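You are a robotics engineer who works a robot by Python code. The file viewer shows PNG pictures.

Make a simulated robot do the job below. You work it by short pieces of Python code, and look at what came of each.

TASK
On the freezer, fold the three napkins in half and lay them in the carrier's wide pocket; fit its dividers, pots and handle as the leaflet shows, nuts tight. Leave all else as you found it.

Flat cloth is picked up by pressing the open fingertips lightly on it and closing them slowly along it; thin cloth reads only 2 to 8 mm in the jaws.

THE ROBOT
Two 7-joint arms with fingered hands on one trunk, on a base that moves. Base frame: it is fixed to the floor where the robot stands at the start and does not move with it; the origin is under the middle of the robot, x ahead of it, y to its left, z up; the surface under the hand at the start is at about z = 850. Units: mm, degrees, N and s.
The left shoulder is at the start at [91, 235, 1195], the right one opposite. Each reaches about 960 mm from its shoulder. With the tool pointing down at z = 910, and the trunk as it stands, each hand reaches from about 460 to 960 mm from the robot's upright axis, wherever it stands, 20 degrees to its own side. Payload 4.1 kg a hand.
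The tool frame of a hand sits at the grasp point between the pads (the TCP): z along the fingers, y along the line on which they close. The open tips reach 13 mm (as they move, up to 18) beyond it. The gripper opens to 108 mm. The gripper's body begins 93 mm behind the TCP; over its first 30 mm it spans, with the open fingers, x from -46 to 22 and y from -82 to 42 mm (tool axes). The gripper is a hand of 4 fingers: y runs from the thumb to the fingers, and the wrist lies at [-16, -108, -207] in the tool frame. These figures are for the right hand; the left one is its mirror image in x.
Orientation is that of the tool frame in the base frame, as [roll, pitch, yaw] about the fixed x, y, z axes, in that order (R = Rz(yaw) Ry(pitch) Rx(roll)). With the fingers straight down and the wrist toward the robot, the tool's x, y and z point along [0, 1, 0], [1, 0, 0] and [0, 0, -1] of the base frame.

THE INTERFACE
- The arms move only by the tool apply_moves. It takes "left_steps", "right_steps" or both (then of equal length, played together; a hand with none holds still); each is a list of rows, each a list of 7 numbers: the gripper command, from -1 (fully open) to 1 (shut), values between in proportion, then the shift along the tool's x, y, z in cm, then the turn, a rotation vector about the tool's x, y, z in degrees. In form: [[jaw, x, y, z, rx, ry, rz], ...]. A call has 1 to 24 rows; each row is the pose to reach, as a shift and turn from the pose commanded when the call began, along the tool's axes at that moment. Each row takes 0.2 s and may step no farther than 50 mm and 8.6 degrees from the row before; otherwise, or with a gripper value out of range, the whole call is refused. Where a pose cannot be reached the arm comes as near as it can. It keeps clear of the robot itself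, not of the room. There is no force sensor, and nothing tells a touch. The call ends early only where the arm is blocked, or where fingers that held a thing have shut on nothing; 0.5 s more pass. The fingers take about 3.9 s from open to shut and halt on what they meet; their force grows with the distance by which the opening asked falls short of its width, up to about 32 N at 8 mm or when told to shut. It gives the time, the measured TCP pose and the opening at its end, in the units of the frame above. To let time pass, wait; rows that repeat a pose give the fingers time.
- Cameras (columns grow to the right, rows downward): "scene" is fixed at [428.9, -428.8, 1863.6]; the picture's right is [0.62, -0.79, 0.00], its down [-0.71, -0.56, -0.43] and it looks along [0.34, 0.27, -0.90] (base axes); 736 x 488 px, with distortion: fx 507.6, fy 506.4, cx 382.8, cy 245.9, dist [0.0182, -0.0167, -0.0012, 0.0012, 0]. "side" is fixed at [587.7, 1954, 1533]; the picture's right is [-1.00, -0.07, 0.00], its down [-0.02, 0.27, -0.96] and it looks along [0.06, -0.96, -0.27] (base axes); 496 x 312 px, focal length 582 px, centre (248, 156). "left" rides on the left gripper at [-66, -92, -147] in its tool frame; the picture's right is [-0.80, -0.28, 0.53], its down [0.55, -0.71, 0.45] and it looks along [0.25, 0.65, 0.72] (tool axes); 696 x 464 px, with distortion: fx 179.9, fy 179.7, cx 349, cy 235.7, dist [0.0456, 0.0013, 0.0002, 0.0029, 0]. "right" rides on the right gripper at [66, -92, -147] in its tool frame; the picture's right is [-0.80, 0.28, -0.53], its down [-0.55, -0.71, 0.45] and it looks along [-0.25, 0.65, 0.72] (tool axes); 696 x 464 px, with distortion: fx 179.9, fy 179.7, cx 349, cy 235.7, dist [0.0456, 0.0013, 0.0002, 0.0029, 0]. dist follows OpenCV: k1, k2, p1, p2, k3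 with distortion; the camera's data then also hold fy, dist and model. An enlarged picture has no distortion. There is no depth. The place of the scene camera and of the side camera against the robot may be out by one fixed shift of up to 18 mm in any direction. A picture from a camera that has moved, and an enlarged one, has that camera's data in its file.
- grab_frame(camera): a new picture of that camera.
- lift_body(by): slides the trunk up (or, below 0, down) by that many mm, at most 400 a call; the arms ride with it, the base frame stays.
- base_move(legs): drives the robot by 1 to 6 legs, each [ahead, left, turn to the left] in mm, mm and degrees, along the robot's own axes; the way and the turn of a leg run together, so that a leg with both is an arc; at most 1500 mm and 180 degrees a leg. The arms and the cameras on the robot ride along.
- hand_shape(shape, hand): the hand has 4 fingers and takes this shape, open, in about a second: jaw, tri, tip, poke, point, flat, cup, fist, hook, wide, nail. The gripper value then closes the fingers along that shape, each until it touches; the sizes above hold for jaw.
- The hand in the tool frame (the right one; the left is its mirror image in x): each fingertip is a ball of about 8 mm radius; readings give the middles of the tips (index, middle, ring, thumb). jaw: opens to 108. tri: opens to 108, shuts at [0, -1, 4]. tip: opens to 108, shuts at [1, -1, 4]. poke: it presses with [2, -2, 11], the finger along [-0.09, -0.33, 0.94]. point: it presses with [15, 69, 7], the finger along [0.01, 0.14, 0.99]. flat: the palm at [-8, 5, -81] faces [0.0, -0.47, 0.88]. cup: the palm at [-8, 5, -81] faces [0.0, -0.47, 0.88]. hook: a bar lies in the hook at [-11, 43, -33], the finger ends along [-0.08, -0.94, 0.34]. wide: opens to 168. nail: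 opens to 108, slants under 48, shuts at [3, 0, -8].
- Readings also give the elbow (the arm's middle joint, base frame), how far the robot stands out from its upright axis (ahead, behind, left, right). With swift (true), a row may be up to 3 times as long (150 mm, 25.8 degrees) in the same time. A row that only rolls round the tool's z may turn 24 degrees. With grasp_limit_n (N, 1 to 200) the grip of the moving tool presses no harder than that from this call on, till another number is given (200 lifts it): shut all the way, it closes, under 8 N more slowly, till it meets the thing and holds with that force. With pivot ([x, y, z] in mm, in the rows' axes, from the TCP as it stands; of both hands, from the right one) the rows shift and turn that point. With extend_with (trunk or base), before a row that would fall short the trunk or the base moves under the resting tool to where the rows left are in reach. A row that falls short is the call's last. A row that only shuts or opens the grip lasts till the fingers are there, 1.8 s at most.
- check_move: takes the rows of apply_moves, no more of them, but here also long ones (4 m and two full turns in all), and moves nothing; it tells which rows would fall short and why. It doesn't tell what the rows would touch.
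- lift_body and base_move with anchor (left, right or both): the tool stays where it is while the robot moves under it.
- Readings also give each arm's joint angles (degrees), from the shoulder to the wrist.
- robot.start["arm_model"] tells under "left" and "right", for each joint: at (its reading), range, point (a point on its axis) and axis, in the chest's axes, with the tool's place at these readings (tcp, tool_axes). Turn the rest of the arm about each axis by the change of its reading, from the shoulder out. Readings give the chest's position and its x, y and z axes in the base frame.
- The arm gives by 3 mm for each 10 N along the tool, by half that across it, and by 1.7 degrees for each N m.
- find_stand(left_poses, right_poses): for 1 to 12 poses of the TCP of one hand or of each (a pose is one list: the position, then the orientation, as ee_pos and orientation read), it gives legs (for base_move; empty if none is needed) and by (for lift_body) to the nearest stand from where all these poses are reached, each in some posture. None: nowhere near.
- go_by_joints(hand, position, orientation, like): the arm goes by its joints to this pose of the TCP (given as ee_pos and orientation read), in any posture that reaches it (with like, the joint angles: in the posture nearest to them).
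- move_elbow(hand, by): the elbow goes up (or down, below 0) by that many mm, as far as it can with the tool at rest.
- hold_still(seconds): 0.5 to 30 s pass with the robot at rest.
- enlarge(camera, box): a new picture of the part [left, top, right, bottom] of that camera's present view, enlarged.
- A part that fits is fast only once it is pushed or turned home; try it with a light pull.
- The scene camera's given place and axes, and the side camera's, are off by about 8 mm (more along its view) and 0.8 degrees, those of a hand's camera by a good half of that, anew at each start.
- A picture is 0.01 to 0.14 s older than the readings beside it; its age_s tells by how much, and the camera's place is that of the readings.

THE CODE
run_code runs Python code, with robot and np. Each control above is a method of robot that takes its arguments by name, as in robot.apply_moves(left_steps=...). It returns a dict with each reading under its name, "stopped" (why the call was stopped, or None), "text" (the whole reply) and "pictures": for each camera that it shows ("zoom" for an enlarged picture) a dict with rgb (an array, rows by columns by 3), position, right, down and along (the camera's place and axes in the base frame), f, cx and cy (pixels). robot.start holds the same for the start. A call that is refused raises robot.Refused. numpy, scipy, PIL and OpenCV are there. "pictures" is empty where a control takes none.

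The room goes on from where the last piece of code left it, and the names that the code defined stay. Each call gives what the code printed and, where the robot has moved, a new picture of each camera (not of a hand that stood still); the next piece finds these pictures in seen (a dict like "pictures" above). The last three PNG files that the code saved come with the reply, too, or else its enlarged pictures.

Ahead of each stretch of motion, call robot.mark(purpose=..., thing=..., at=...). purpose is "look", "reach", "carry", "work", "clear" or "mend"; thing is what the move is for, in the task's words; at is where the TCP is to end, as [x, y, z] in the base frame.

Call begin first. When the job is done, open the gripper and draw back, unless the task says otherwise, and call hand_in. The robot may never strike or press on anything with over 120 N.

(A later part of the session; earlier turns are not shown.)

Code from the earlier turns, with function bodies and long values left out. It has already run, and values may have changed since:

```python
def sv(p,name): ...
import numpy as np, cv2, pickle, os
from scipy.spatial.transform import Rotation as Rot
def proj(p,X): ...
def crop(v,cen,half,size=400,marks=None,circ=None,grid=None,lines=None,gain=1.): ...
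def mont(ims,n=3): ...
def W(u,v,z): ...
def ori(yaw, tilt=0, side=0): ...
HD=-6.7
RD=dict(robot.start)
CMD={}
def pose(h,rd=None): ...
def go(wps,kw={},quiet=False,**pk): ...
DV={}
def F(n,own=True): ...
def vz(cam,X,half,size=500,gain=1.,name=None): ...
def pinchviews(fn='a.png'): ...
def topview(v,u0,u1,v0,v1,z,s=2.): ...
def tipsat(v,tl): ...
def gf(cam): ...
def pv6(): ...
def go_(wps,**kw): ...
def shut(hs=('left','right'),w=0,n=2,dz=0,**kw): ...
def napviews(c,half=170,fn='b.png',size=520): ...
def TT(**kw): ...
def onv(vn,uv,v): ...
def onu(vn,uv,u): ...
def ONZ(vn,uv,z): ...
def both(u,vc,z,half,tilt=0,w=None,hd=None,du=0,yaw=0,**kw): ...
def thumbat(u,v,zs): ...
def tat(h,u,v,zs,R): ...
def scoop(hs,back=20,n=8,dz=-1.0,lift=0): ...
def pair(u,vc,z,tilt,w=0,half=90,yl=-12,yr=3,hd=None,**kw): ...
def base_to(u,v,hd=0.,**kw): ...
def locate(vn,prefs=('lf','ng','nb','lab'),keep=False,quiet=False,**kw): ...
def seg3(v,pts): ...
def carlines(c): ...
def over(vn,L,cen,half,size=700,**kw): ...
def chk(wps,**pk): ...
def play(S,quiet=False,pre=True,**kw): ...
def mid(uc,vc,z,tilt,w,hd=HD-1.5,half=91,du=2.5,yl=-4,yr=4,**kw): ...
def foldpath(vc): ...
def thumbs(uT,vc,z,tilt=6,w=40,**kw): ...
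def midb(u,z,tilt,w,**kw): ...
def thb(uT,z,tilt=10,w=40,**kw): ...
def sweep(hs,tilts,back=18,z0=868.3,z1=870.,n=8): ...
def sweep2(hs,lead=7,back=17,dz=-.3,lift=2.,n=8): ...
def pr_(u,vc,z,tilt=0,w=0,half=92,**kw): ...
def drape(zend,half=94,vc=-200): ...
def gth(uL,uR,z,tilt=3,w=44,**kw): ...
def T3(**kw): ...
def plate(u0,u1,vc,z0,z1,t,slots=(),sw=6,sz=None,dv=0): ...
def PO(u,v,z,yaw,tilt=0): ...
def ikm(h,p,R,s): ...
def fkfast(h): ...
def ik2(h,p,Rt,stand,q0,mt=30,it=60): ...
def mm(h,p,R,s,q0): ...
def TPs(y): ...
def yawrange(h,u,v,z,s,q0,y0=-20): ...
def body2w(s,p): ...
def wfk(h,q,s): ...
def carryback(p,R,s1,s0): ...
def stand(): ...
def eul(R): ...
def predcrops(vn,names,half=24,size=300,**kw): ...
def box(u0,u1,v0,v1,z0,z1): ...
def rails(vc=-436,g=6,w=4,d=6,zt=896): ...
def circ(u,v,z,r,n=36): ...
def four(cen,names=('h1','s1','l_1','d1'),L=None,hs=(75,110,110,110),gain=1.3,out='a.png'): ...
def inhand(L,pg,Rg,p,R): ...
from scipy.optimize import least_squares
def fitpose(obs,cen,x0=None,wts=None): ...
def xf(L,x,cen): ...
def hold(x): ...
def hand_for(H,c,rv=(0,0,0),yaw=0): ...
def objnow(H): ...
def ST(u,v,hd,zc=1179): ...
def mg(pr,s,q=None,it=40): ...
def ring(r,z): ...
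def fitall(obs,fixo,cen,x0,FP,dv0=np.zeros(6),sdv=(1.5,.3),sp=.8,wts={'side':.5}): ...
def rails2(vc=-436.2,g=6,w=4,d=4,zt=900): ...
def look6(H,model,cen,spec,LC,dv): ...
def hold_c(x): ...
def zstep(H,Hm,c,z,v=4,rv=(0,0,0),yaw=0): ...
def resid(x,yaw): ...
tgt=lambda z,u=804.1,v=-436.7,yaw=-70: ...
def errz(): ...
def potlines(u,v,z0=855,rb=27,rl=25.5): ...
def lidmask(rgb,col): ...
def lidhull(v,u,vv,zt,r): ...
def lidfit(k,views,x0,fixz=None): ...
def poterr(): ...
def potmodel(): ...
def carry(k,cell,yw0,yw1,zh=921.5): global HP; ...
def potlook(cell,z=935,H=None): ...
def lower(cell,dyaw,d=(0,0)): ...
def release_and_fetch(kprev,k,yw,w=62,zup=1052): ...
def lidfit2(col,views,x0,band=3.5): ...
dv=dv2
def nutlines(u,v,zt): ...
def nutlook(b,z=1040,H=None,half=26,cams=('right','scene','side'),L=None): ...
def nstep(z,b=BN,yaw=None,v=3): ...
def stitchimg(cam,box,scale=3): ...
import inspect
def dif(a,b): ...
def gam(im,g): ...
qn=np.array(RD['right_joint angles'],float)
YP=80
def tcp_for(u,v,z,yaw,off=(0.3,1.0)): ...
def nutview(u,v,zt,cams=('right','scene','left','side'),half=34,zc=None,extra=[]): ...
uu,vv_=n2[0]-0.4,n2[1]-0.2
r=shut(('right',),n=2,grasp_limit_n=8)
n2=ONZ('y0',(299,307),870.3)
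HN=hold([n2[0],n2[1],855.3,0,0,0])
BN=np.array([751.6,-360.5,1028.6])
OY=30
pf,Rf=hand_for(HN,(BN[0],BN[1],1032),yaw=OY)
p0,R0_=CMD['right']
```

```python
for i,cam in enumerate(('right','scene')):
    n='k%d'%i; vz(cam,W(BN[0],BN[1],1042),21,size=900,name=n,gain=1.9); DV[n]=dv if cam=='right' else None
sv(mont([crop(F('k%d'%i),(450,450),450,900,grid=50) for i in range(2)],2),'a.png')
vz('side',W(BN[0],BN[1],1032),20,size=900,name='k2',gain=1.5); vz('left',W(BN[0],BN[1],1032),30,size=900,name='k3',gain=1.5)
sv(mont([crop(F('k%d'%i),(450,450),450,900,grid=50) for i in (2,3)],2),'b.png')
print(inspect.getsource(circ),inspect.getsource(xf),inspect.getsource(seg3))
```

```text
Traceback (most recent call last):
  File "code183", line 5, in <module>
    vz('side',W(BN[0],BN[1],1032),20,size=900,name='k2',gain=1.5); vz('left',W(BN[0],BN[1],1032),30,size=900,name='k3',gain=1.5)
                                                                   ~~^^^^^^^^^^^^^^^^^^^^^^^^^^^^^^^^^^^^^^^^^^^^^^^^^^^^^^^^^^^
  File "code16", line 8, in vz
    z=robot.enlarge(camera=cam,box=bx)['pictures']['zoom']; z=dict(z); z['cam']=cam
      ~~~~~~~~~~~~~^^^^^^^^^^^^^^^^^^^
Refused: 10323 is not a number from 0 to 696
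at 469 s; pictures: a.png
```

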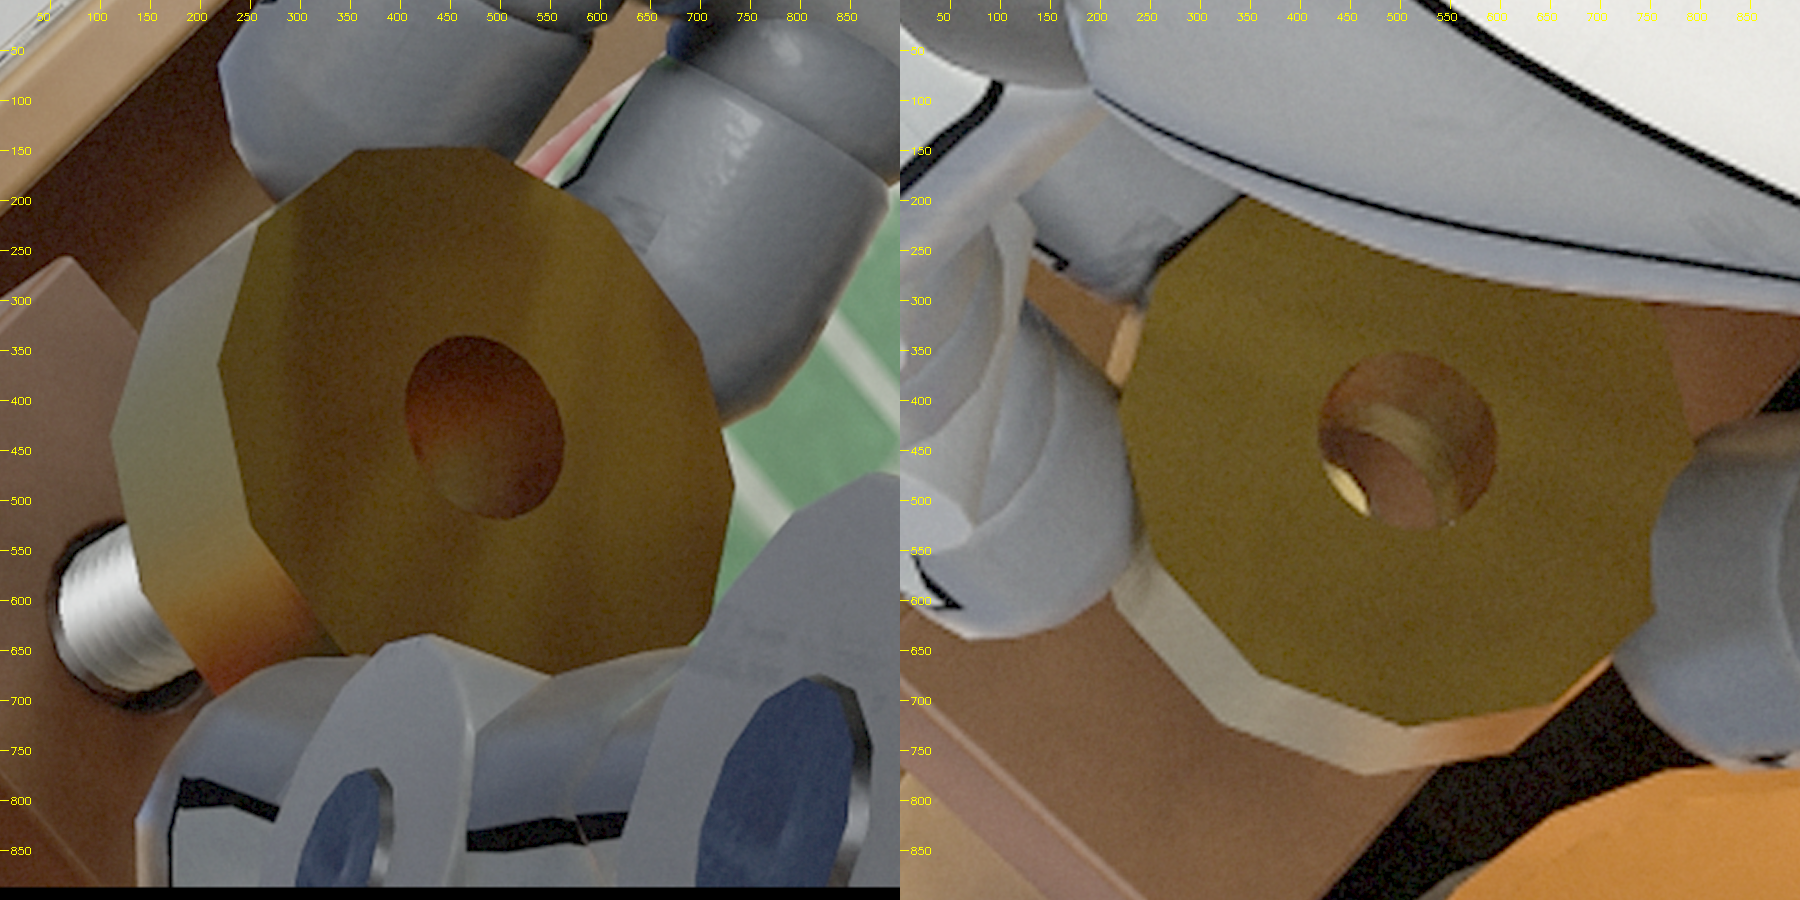

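```python
def nutfit(obs,x0,R=14.2,wz=None,fixR=False,prior=None):
    """obs: {view:dict(top=[px],bot=[px],hole=px)}; x=[u,v,z(bottom),rx,ry,yaw,R]"""
    FV={n:F(n) for n in obs}
    def pts(x,zz,RR):
        a=np.radians(np.arange(12)*30+x[5]); q=np.c_[RR*np.cos(a),RR*np.sin(a),np.full(12,zz)]
        Rm=Rot.from_rotvec(np.radians([x[3],x[4],0])).as_matrix(); return np.array([W(*p) for p in q@Rm.T+x[:3]])
    def res(x):
        o=[]
        for n,d in obs.items():
            v=FV[n]; s=((W(*x[:3])-v['position'])@v['along'])/v['f']
            for key,zz in(('top',15),('bot',5)):
                pp=proj(v,pts(x,zz,x[6]))
                for uv in d.get(key,[]):
                    e=pp-uv; o+=list(e[np.argmin((e**2).sum(1))]*s)
            if 'hole' in d: o+=list((proj(v,pts(x,15,0))[0]-d['hole'])*s*2)
        if wz is not None: o.append((x[2]-wz)*1.5)
        o.append((x[6]-R)*(10 if fixR else .1)); o+= [x[3]*.01,x[4]*.01]
        return np.array(o)
    best=min((least_squares(res,np.r_[x0[:3],0,0,y,R]) for y in(0,10,20)),key=lambda s:s.cost)
    return best.x,np.sqrt((best.fun**2).mean())
o0=dict(top=[(357,150),(490,149),(606,217),(697,337),(734,485),(250,522),(218,364),(257,228)],bot=[(153,300),(111,435),(140,590)],hole=(485,427))
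o1=dict(top=[(262,268),(219,405),(252,565),(360,675),(508,727),(655,704),(794,452)],bot=[(213,605),(322,722),(468,776),(615,752)],hole=(508,440))
np.set_printoptions(precision=2,suppress=True)
x0=np.array([751.5,-361,1032.2])
print('both',nutfit({'k0':o0,'k1':o1},x0))
print('both z',nutfit({'k0':o0,'k1':o1},x0,wz=1032.3))
print('right',nutfit({'k0':o0},x0,wz=1032.3))
print('scene',nutfit({'k1':o1},x0,wz=1032.3))
print('bolt base by right cam',ONZ('k0',(131,615),1012.5))
sv(crop(F('k2'),(450,450),450,900,grid=50,lines=[seg3(F('k2'),l) for l in circ(BN[0],BN[1],BN[2],3.1)]),'b.png')
```

```text
both (array([ 751.65, -362.38, 1033.61,   -0.32,   -0.61,    9.26,   13.94]), np.float64(0.262929869327552))
both z (array([ 751.58, -362.19, 1033.08,   -0.23,    0.22,    9.53,   13.98]), np.float64(0.33440895271443094))
right (array([ 751.77, -361.33, 1032.3 ,    0.52,   -1.13,    8.73,   13.92]), np.float64(0.06975772708510501))
scene (array([ 752.47, -362.1 , 1032.3 ,    0.4 ,   -0.82,    9.7 ,   14.09]), np.float64(0.18324229785549073))
bolt base by right cam [ 751.67 -360.12 1012.5 ]
at 469 s; pictures: b.png
```

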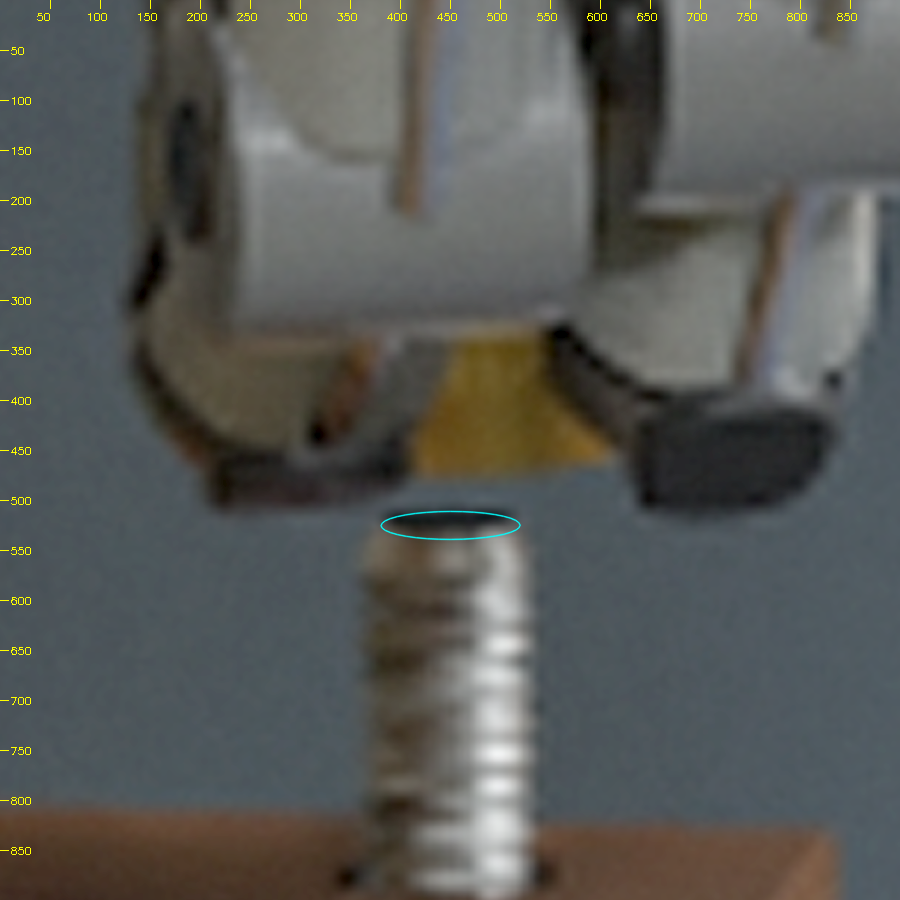

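```python
HN=hold_c([752.0,-361.9,1032.2,0.3,-0.8,30]); print(HN[0])
robot.mark(purpose='work',thing='nut',at=list(map(float,hand_for(HN,(BN[0],BN[1],1027.4),yaw=30)[0])))
go([dict(right=(*hand_for(HN,(BN[0],BN[1],1030.3),yaw=30),0),v=2.5,b=0),dict(right=(*hand_for(HN,(BN[0],BN[1],1027.4),yaw=30),0),v=1.5)],ramp=False)
nutlook(BN,z=1036)
```

```text
[-0.14 -0.39 14.8 ]
t 470.1 rows 3
right uvz [ 751.53 -359.98 1042.3 ] err [0.03 0.05 0.1 ] rot [-0.03 -0.13  0.  ] w 19.4 q [47, 98, -40, 90, 137, -89, -78] [[8.9, 16.8, 4.2], [-8.0, 17.2, 3.6], [-26.5, -4.5, -70.7], [-1.4, -18.7, 3.4]]
expected [ 751.7 -360.5 1027.5   -0.1   -0.1   30. ]
at 470 s; pictures: scene, right, side, a.png
```

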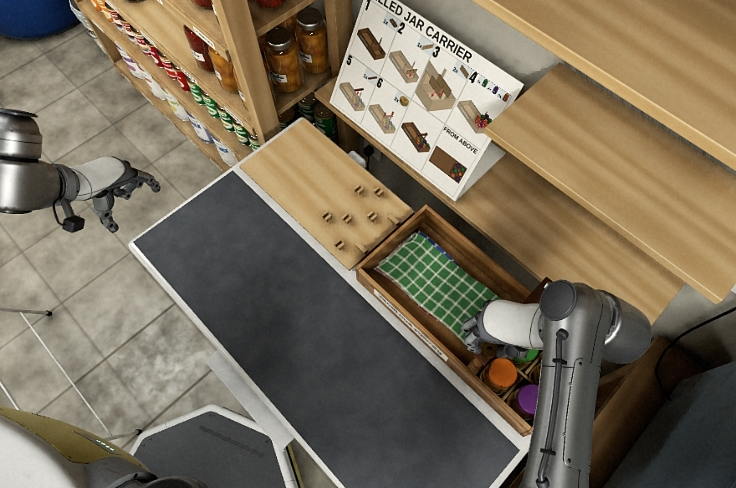

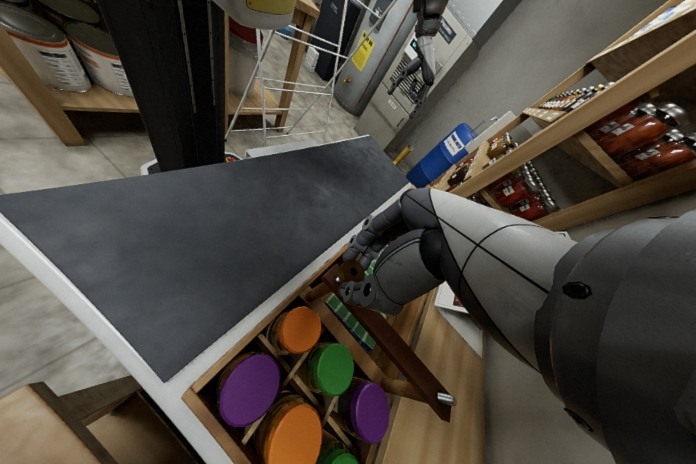

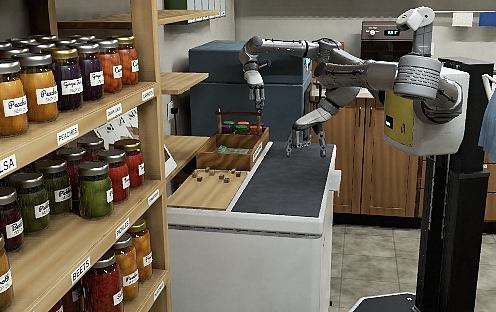

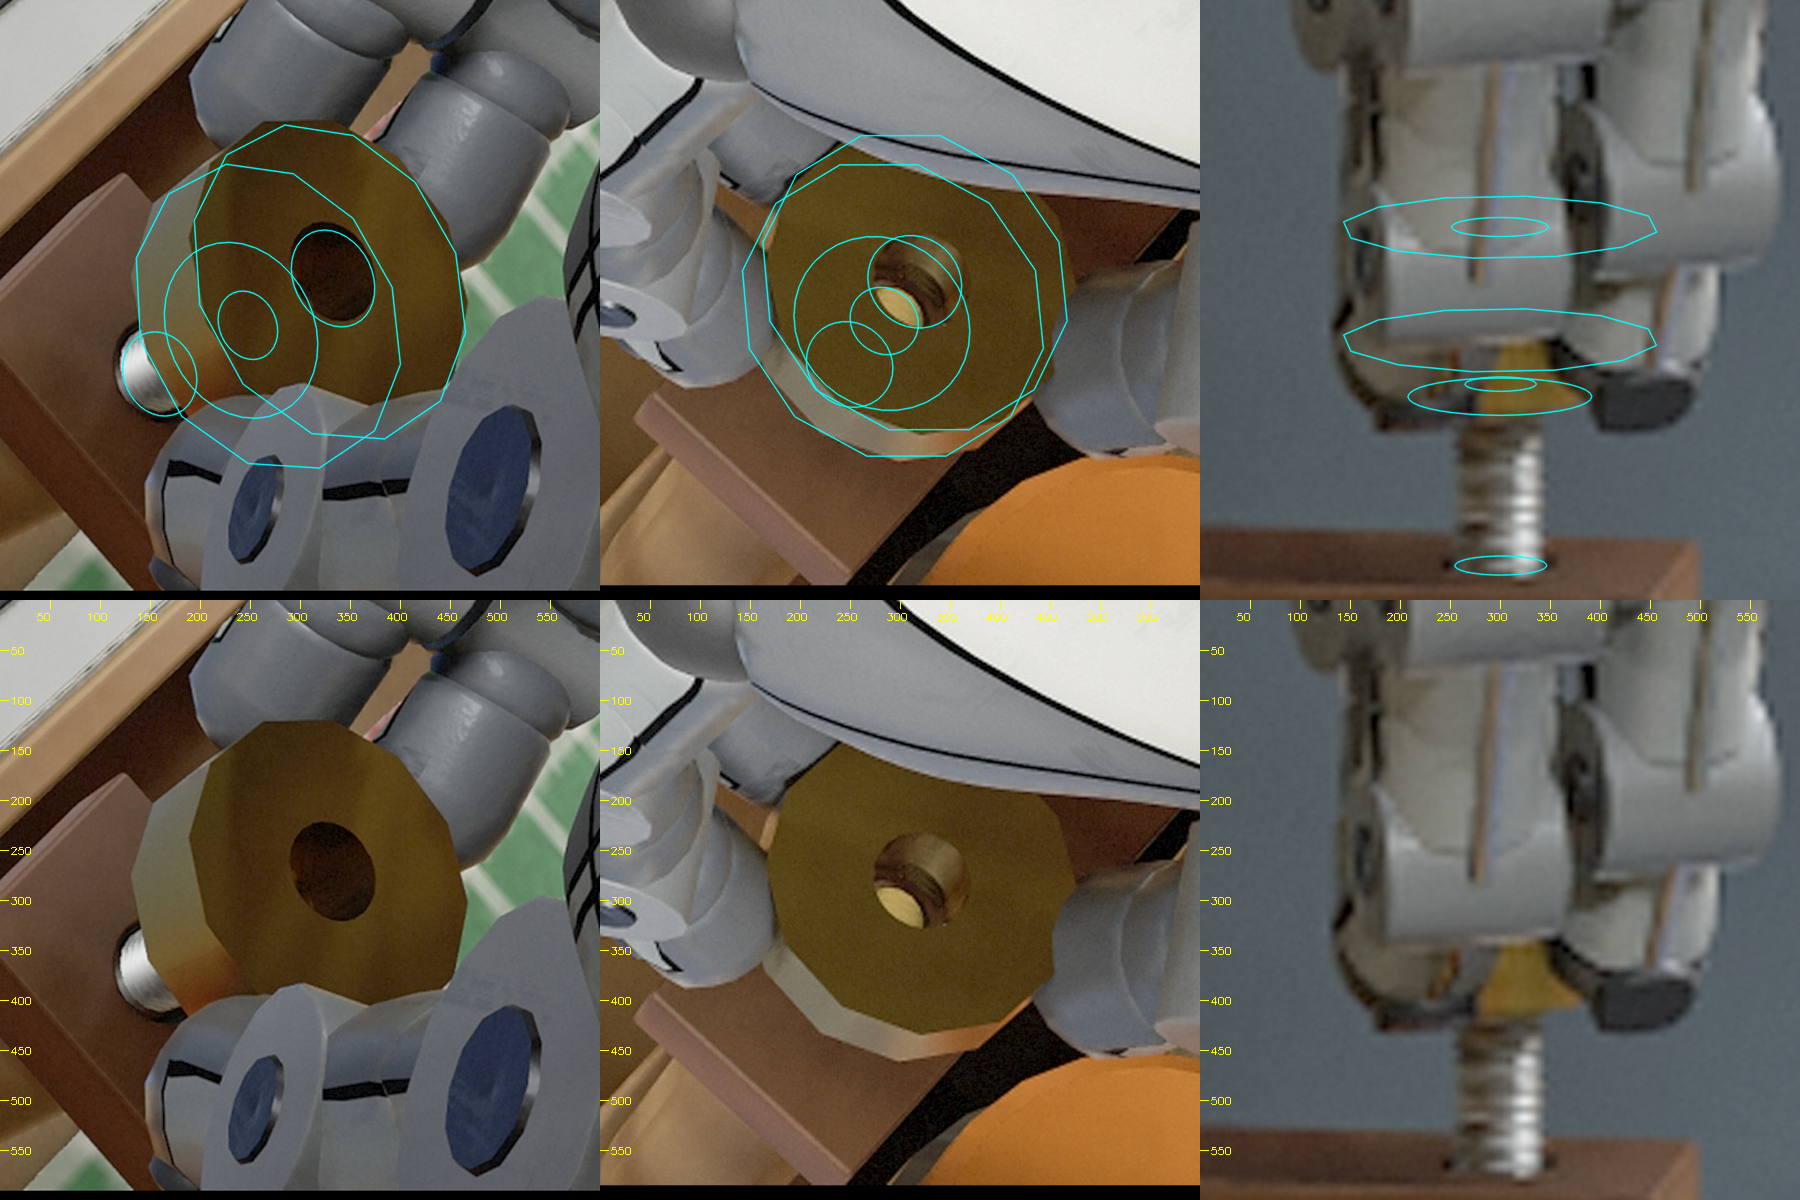

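```python
go([dict(right=(*hand_for(HN,(BN[0],BN[1],1025.9),yaw=30),0),v=1.0)],ramp=False)
nutlook(BN,z=1036)
```

```text
t 471.0 rows 2
right uvz [ 752.02 -359.82 1040.5 ] err [ 0.51  0.21 -0.2 ] rot [-0.03 -0.13  0.  ] w 19.4 q [47, 98, -40, 90, 137, -89, -78] [[8.9, 16.8, 4.2], [-8.0, 17.2, 3.6], [-26.5, -4.5, -70.7], [-1.4, -18.7, 3.4]]
expected [ 752.1 -360.3 1025.7   -0.1   -0.1   30. ]
at 471 s; pictures: scene, side, a.png
```

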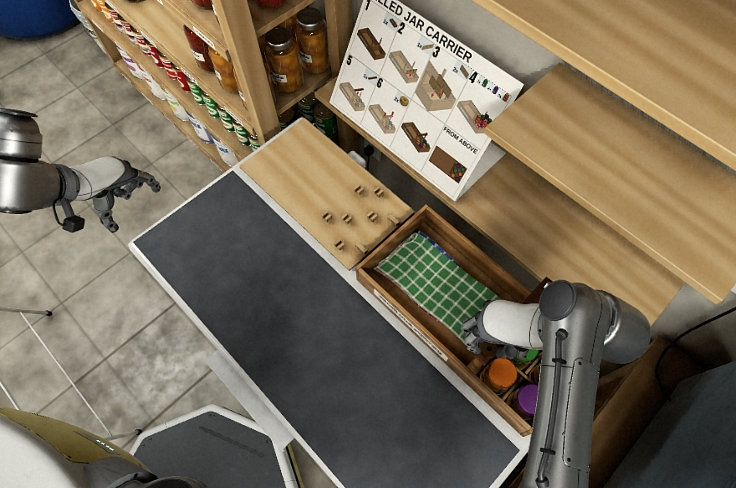

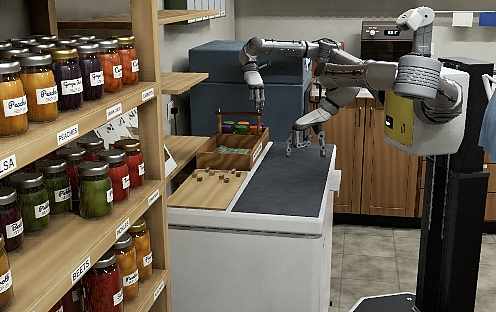

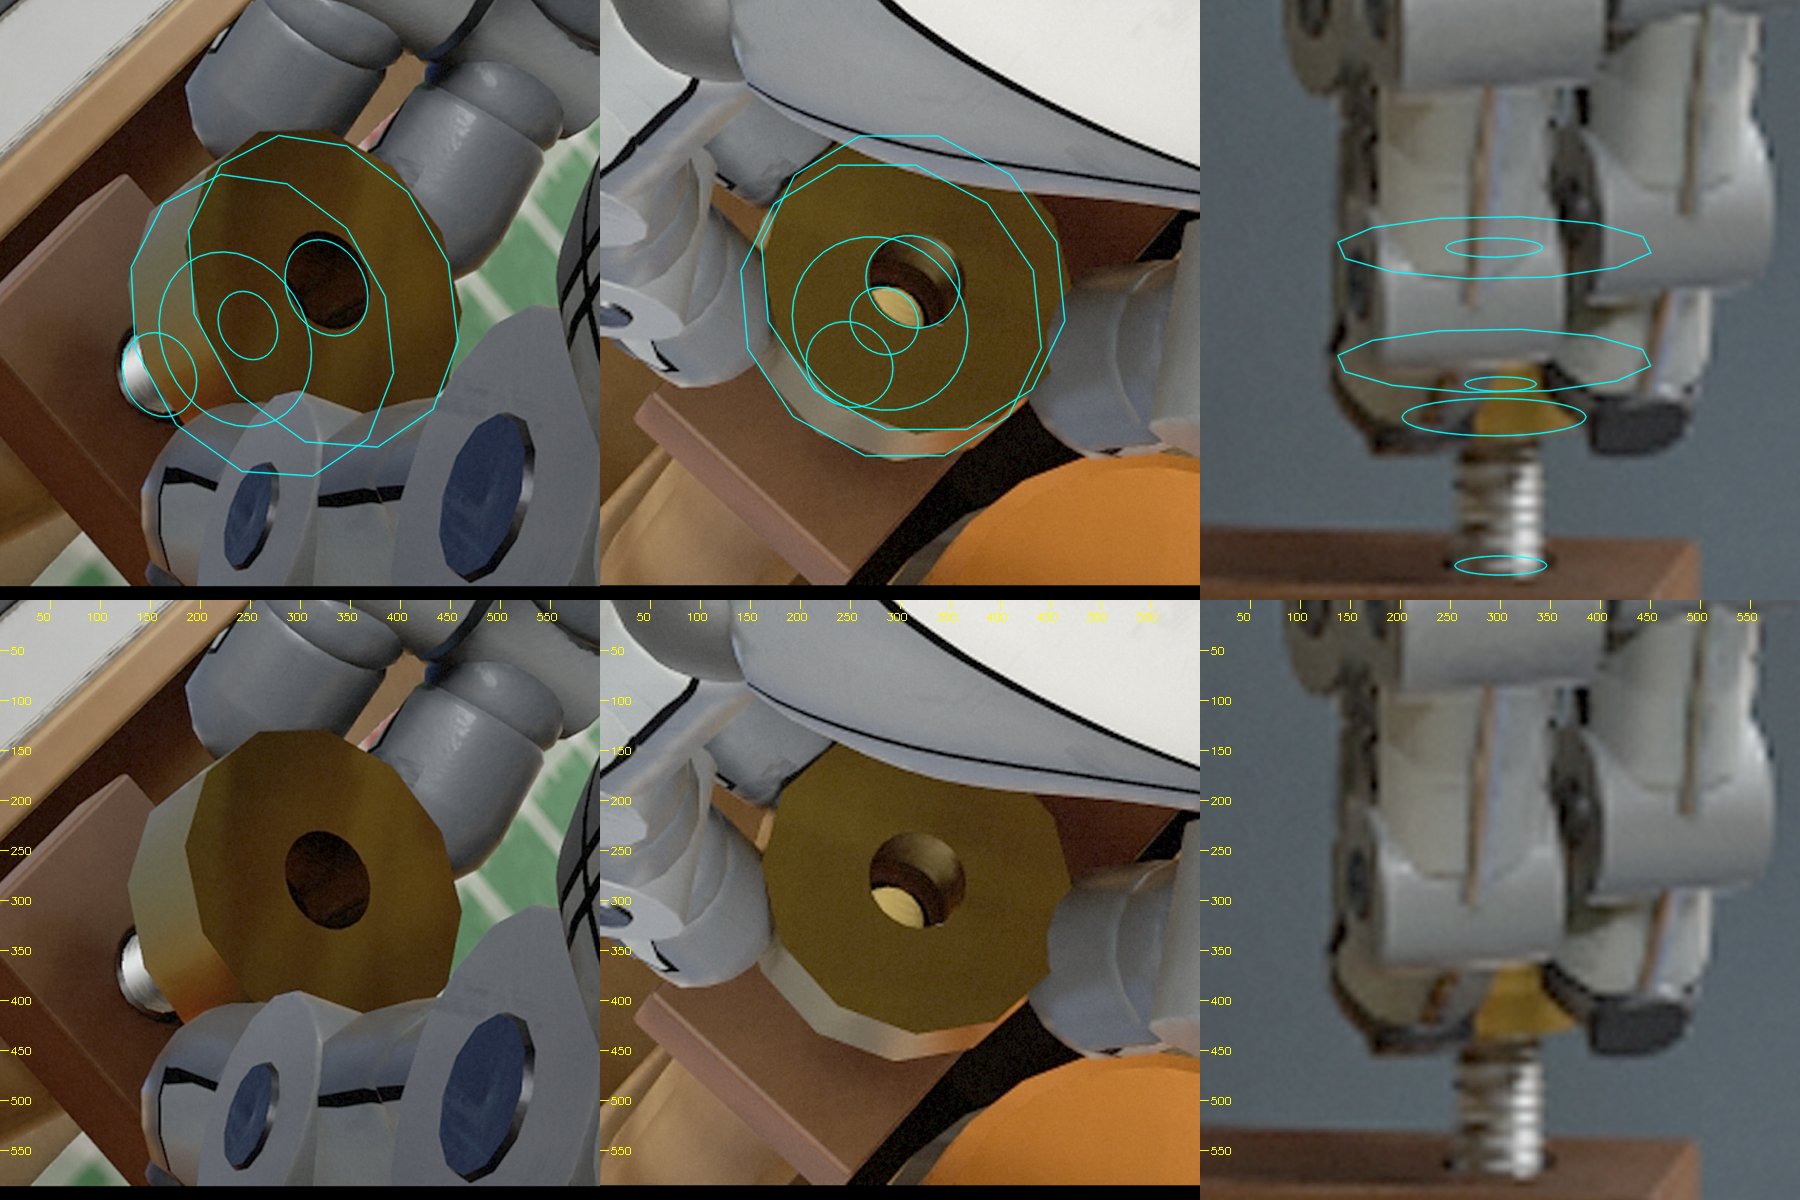

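```python
def zerr(): return (pose('right')[0]-CMD['right'][0])[2]
def inhand():
    z=robot.enlarge(camera='right',box=[322,240,382,300])['pictures']['zoom']; return z['rgb']
ref=inhand()
def shift(a,b):
    g=lambda x:cv2.GaussianBlur(cv2.cvtColor(x,cv2.COLOR_RGB2GRAY).astype(np.float32),(0,0),1.5)
    h,w=a.shape[:2]; cy,cx=h//2,w//2; t=g(a)[cy-45:cy+45,cx-60:cx+40]
    m=cv2.matchTemplate(g(b),t,cv2.TM_CCOEFF_NORMED); _,mx,_,loc=cv2.minMaxLoc(m); return loc[0]-(cx-60),loc[1]-(cy-45),round(mx,2)
ZC=1025.9
for k in range(2):
    ZC-=2
    go([dict(right=(*hand_for(HN,(BN[0],BN[1],ZC),yaw=30),0),v=1.0)],ramp=False)
    s=shift(ref,inhand()); print(ZC,zerr(),s)
    if zerr()>0.35 or abs(s[0])+abs(s[1])>3: break
sv(np.hstack([ref,inhand()]),'b.png')
nutlook(BN,z=1032)
```

```text
t 472.1 rows 3
right uvz [ 751.01 -359.84 1038.5 ] err [-0.49  0.19 -0.2 ] rot [-0.03 -0.13  0.  ] w 20.1 q [47, 98, -40, 90, 137, -88, -79] [[8.9, 16.8, 4.2], [-8.0, 17.2, 3.6], [-26.5, -4.5, -70.7], [-1.4, -18.7, 3.4]]
1023.9000000000001 -0.19870618317713706 (0, -1, 0.9)
t 473.2 rows 3
right uvz [ 751.27 -359.5  1036.5 ] err [-0.23  0.53 -0.2 ] rot [-0.03 -0.13  0.  ] w 20.9 q [47, 98, -40, 90, 137, -88, -79] [[8.9, 16.8, 4.2], [-8.0, 17.2, 3.6], [-26.5, -4.5, -70.7], [-1.4, -18.7, 3.4]]
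1021.9000000000001 -0.19870618317713706 (1, -2, 0.82)
expected [ 751.4 -360.  1021.7   -0.1   -0.1   30. ]
at 473 s; pictures: scene, right, side, b.png, a.png
```

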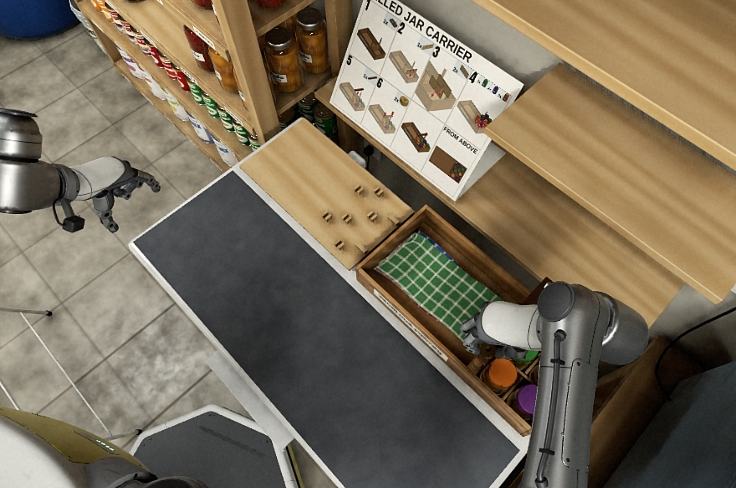

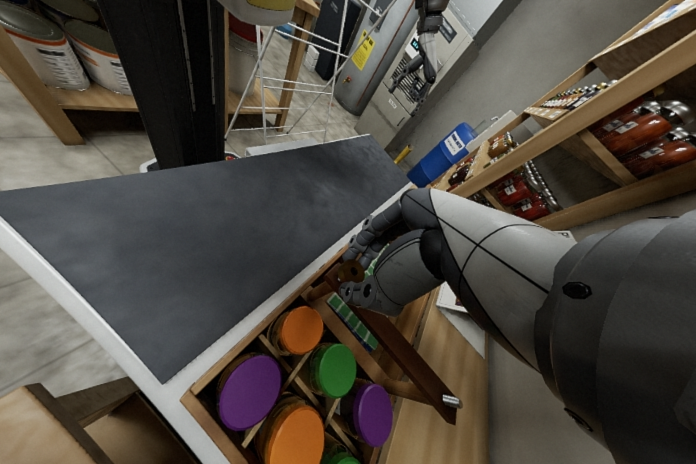

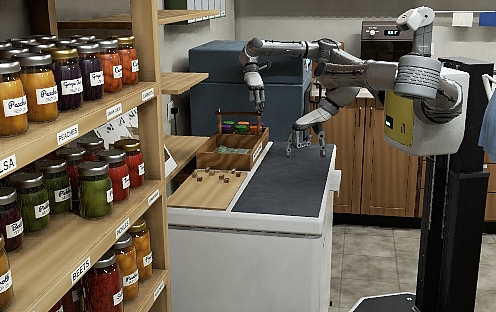

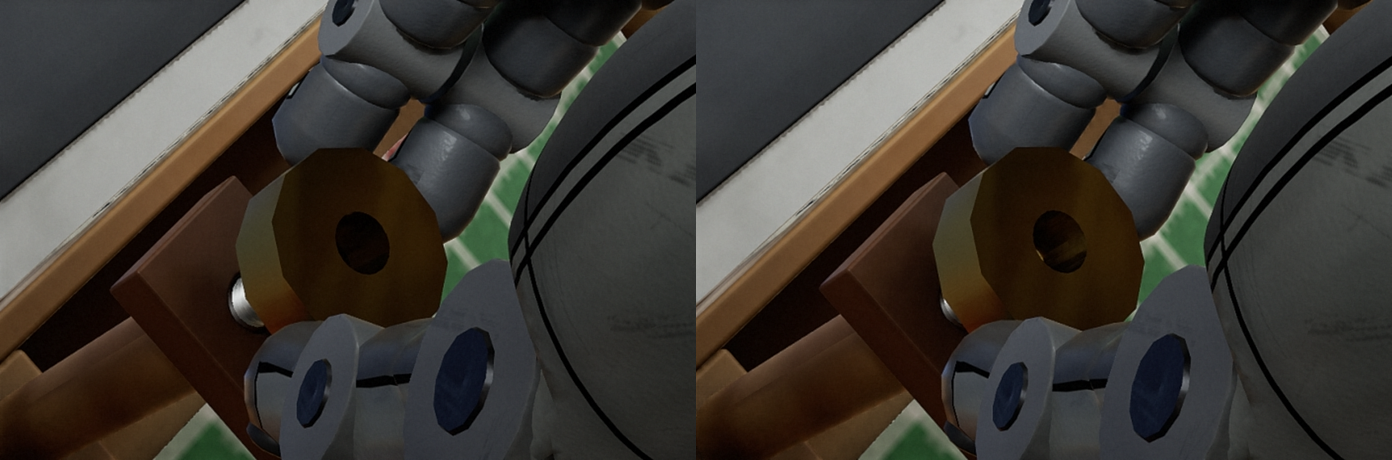

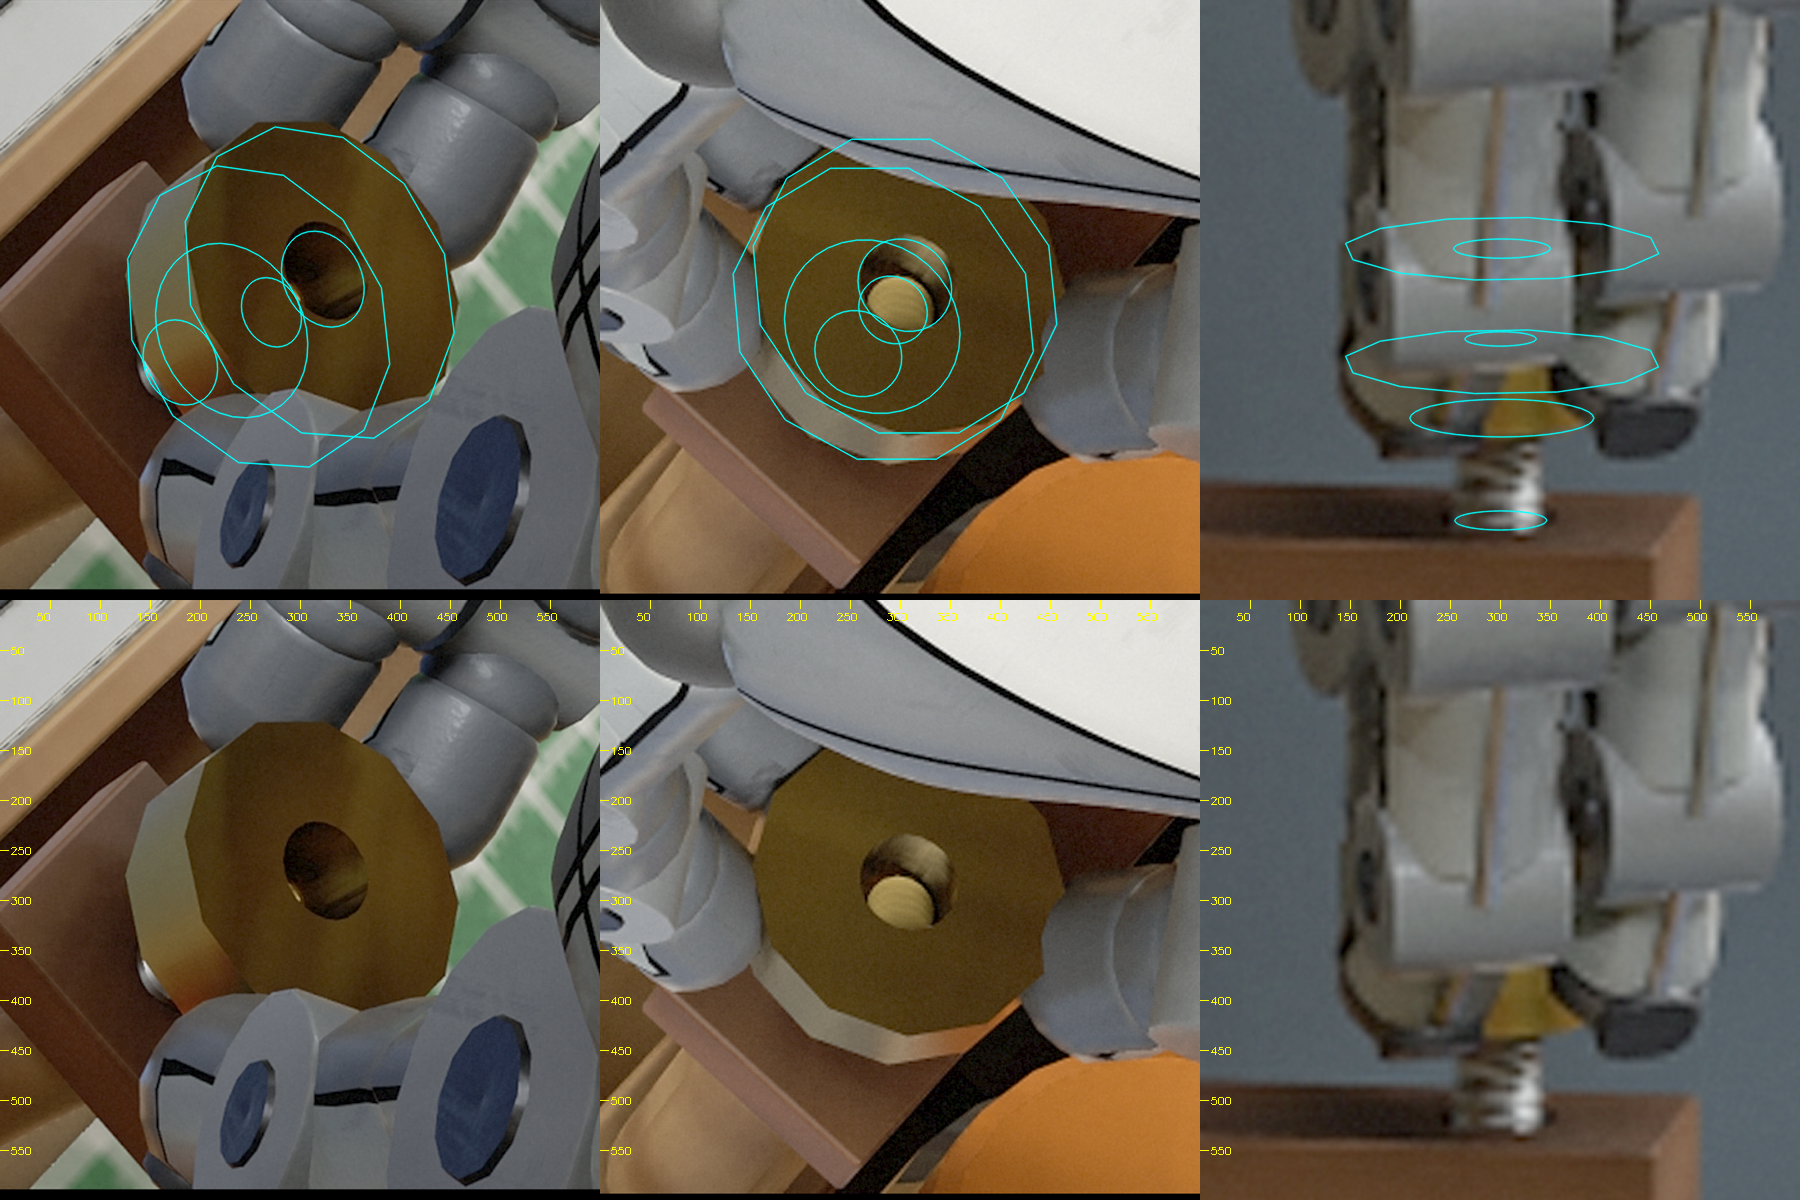

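```python
for k in range(4):
    ZC-=2.2
    go([dict(right=(*hand_for(HN,(BN[0],BN[1],ZC),yaw=30),0),v=1.2)],ramp=False)
    s=shift(ref,inhand()); print(ZC,zerr(),s)
    if zerr()>0.3 or abs(s[0]-1)+abs(s[1]+2)>4: break
sv(np.hstack([ref,inhand()]),'b.png')
nutlook(BN,z=1026)
```

```text
t 474.1 rows 2
right uvz [ 751.16 -360.22 1034.2 ] err [-0.35 -0.19 -0.3 ] rot [-0.03 -0.13  0.  ] w 20.1 q [46, 98, -40, 90, 137, -88, -79] [[8.9, 16.8, 4.2], [-8.0, 17.2, 3.6], [-26.5, -4.5, -70.7], [-1.4, -18.7, 3.4]]
1019.7 -0.2987061831770461 (-125, 83, 0.59)
expected [ 751.3 -360.7 1019.4   -0.1   -0.1   30. ]
at 474 s; pictures: scene, side, b.png, a.png
```

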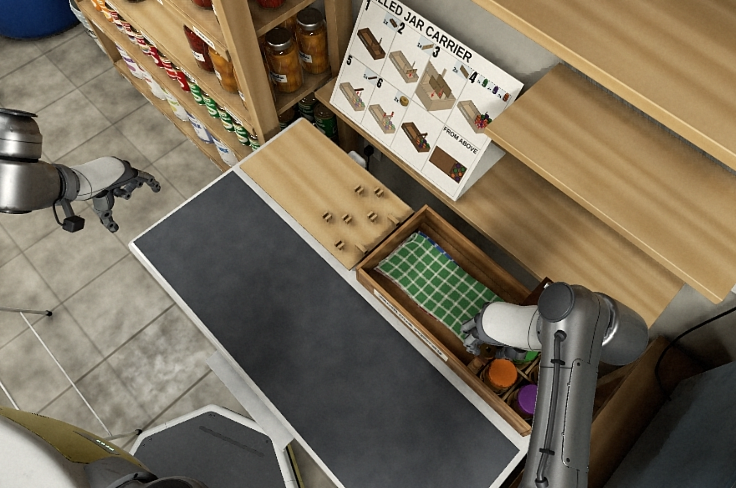

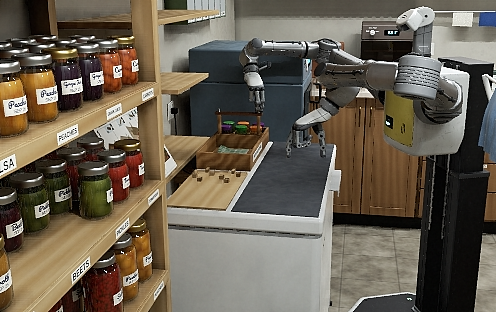

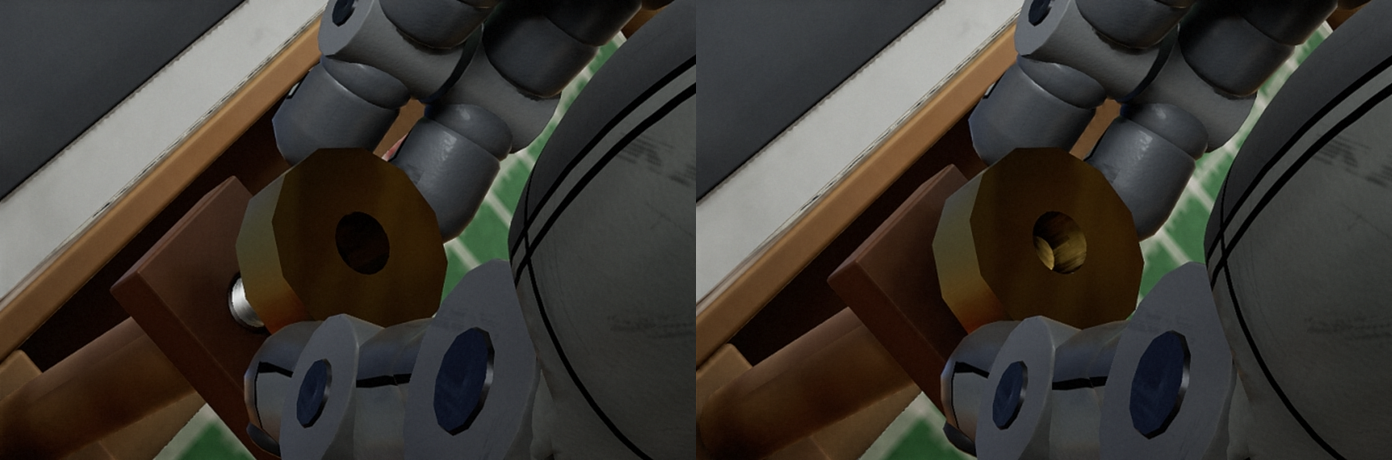

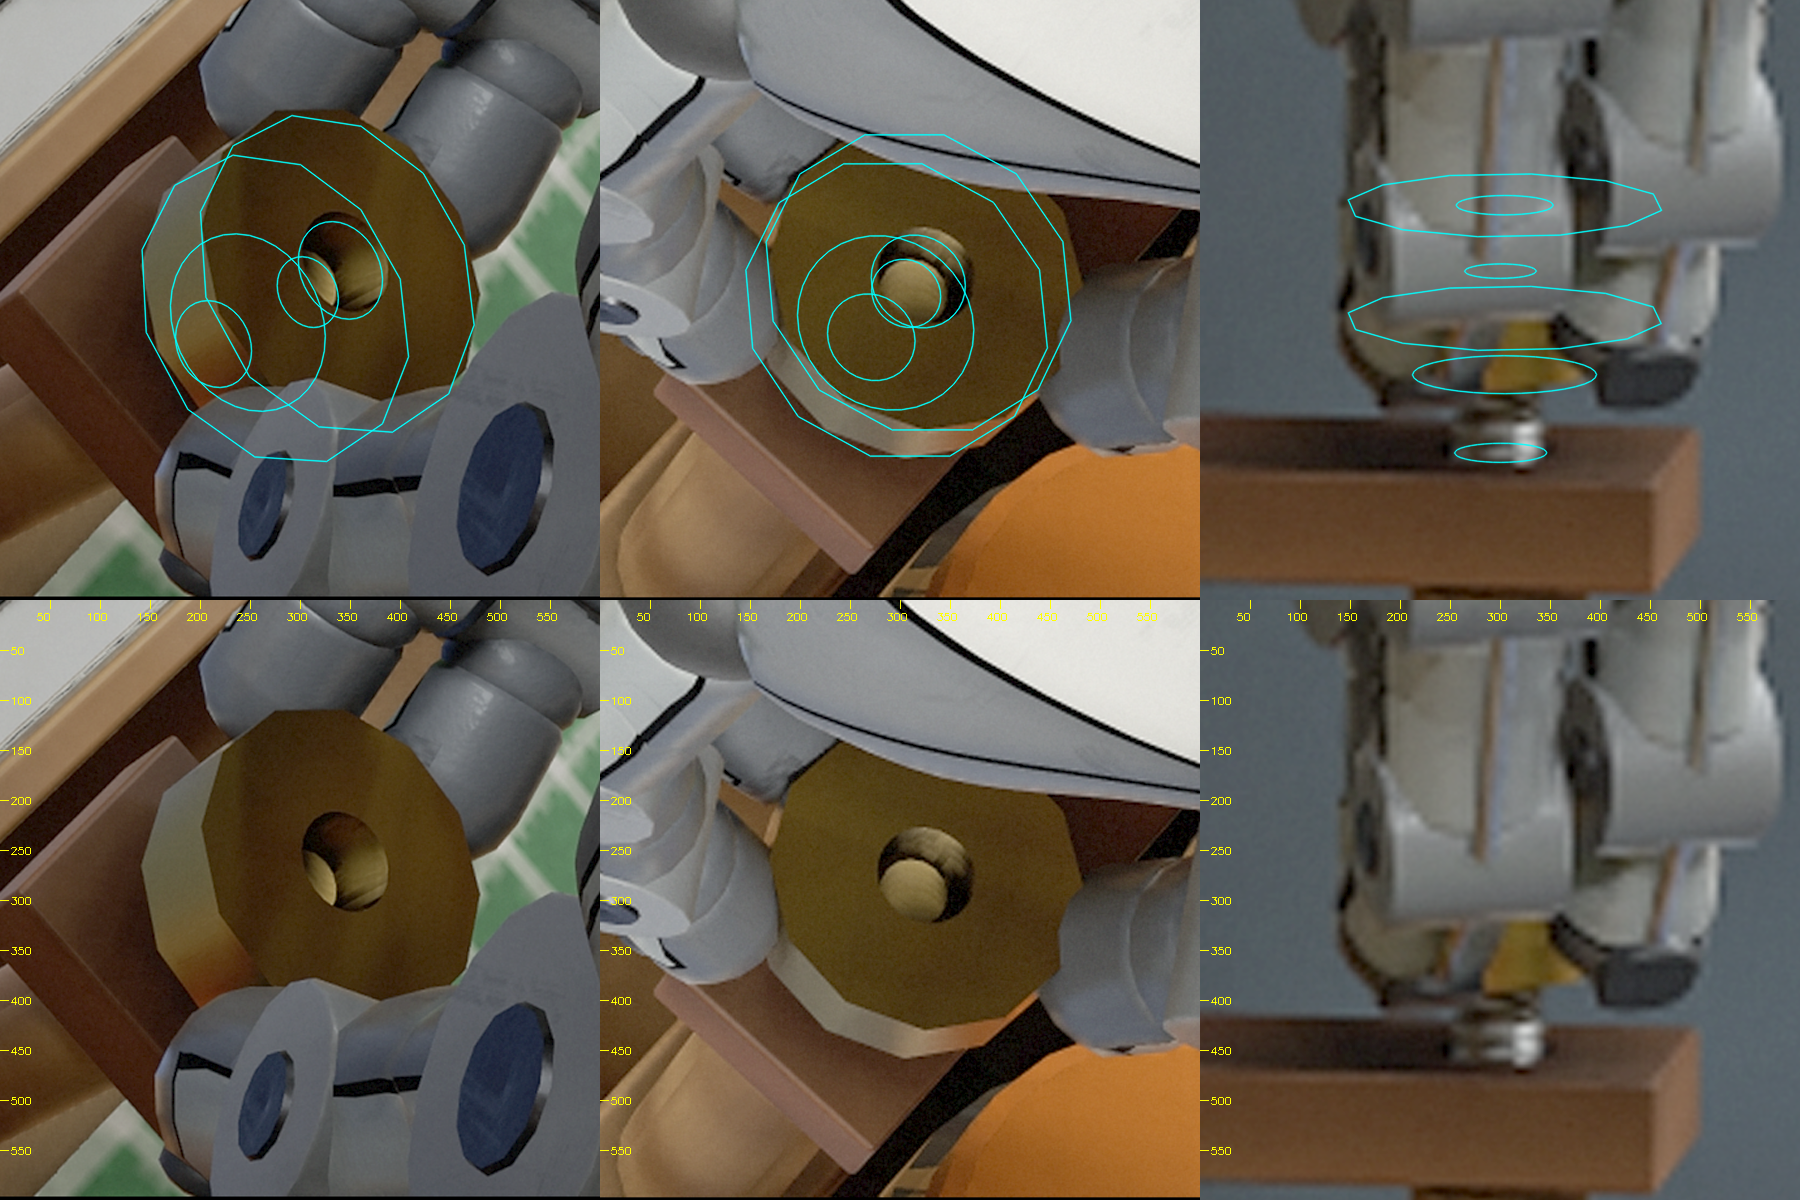

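```python
def shift(a,b):
    g=lambda x:cv2.GaussianBlur(cv2.cvtColor(x,cv2.COLOR_RGB2GRAY).astype(np.float32),(0,0),1.5)
    x0,y0=275,150; t=g(a)[y0+10:y0+130,x0-10:x0+45]
    m=cv2.matchTemplate(g(b)[y0-30:y0+170,x0-50:x0+85],t,cv2.TM_CCOEFF_NORMED); _,mx,_,loc=cv2.minMaxLoc(m); return loc[0]-40,loc[1]-40,round(mx,2)
for k in range(3):
    ZC-=2.2
    go([dict(right=(*hand_for(HN,(BN[0],BN[1],ZC),yaw=30),0),v=1.2)],ramp=False)
    s=shift(ref,inhand()); print(ZC,zerr(),s)
    if zerr()>0.2 or abs(s[0])+abs(s[1])>5: break
sv(np.hstack([ref,inhand()]),'b.png')
nutlook(BN,z=1024)
```

```text
t 475.0 rows 2
right uvz [ 751.42 -359.89 1032.3 ] err [-0.09  0.14  0.  ] rot [ 0.06 -0.1   0.  ] w 20.9 q [48, 98, -42, 90, 137, -87, -80] [[8.9, 16.8, 4.2], [-8.6, 16.4, 4.3], [-26.5, -4.5, -70.7], [-1.2, -19.9, 3.6]]
1017.5 0.0012938168229084113 (1, 0, 0.98)
t 475.9 rows 2
right uvz [ 751.32 -359.9  1031.6 ] err [-0.18  0.13  1.5 ] rot [ 0.1  -0.19  0.  ] w 21.3 q [47, 98, -42, 90, 137, -87, -80] [[8.9, 16.8, 4.2], [-8.6, 16.4, 4.3], [-26.5, -4.5, -70.7], [-1.2, -19.9, 3.6]]
1015.3 1.5012938168229084 (4, 1, 0.98)
expected [ 751.5 -360.3 1016.8    0.    -0.2   30. ]
at 476 s; pictures: scene, side, b.png, a.png
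```

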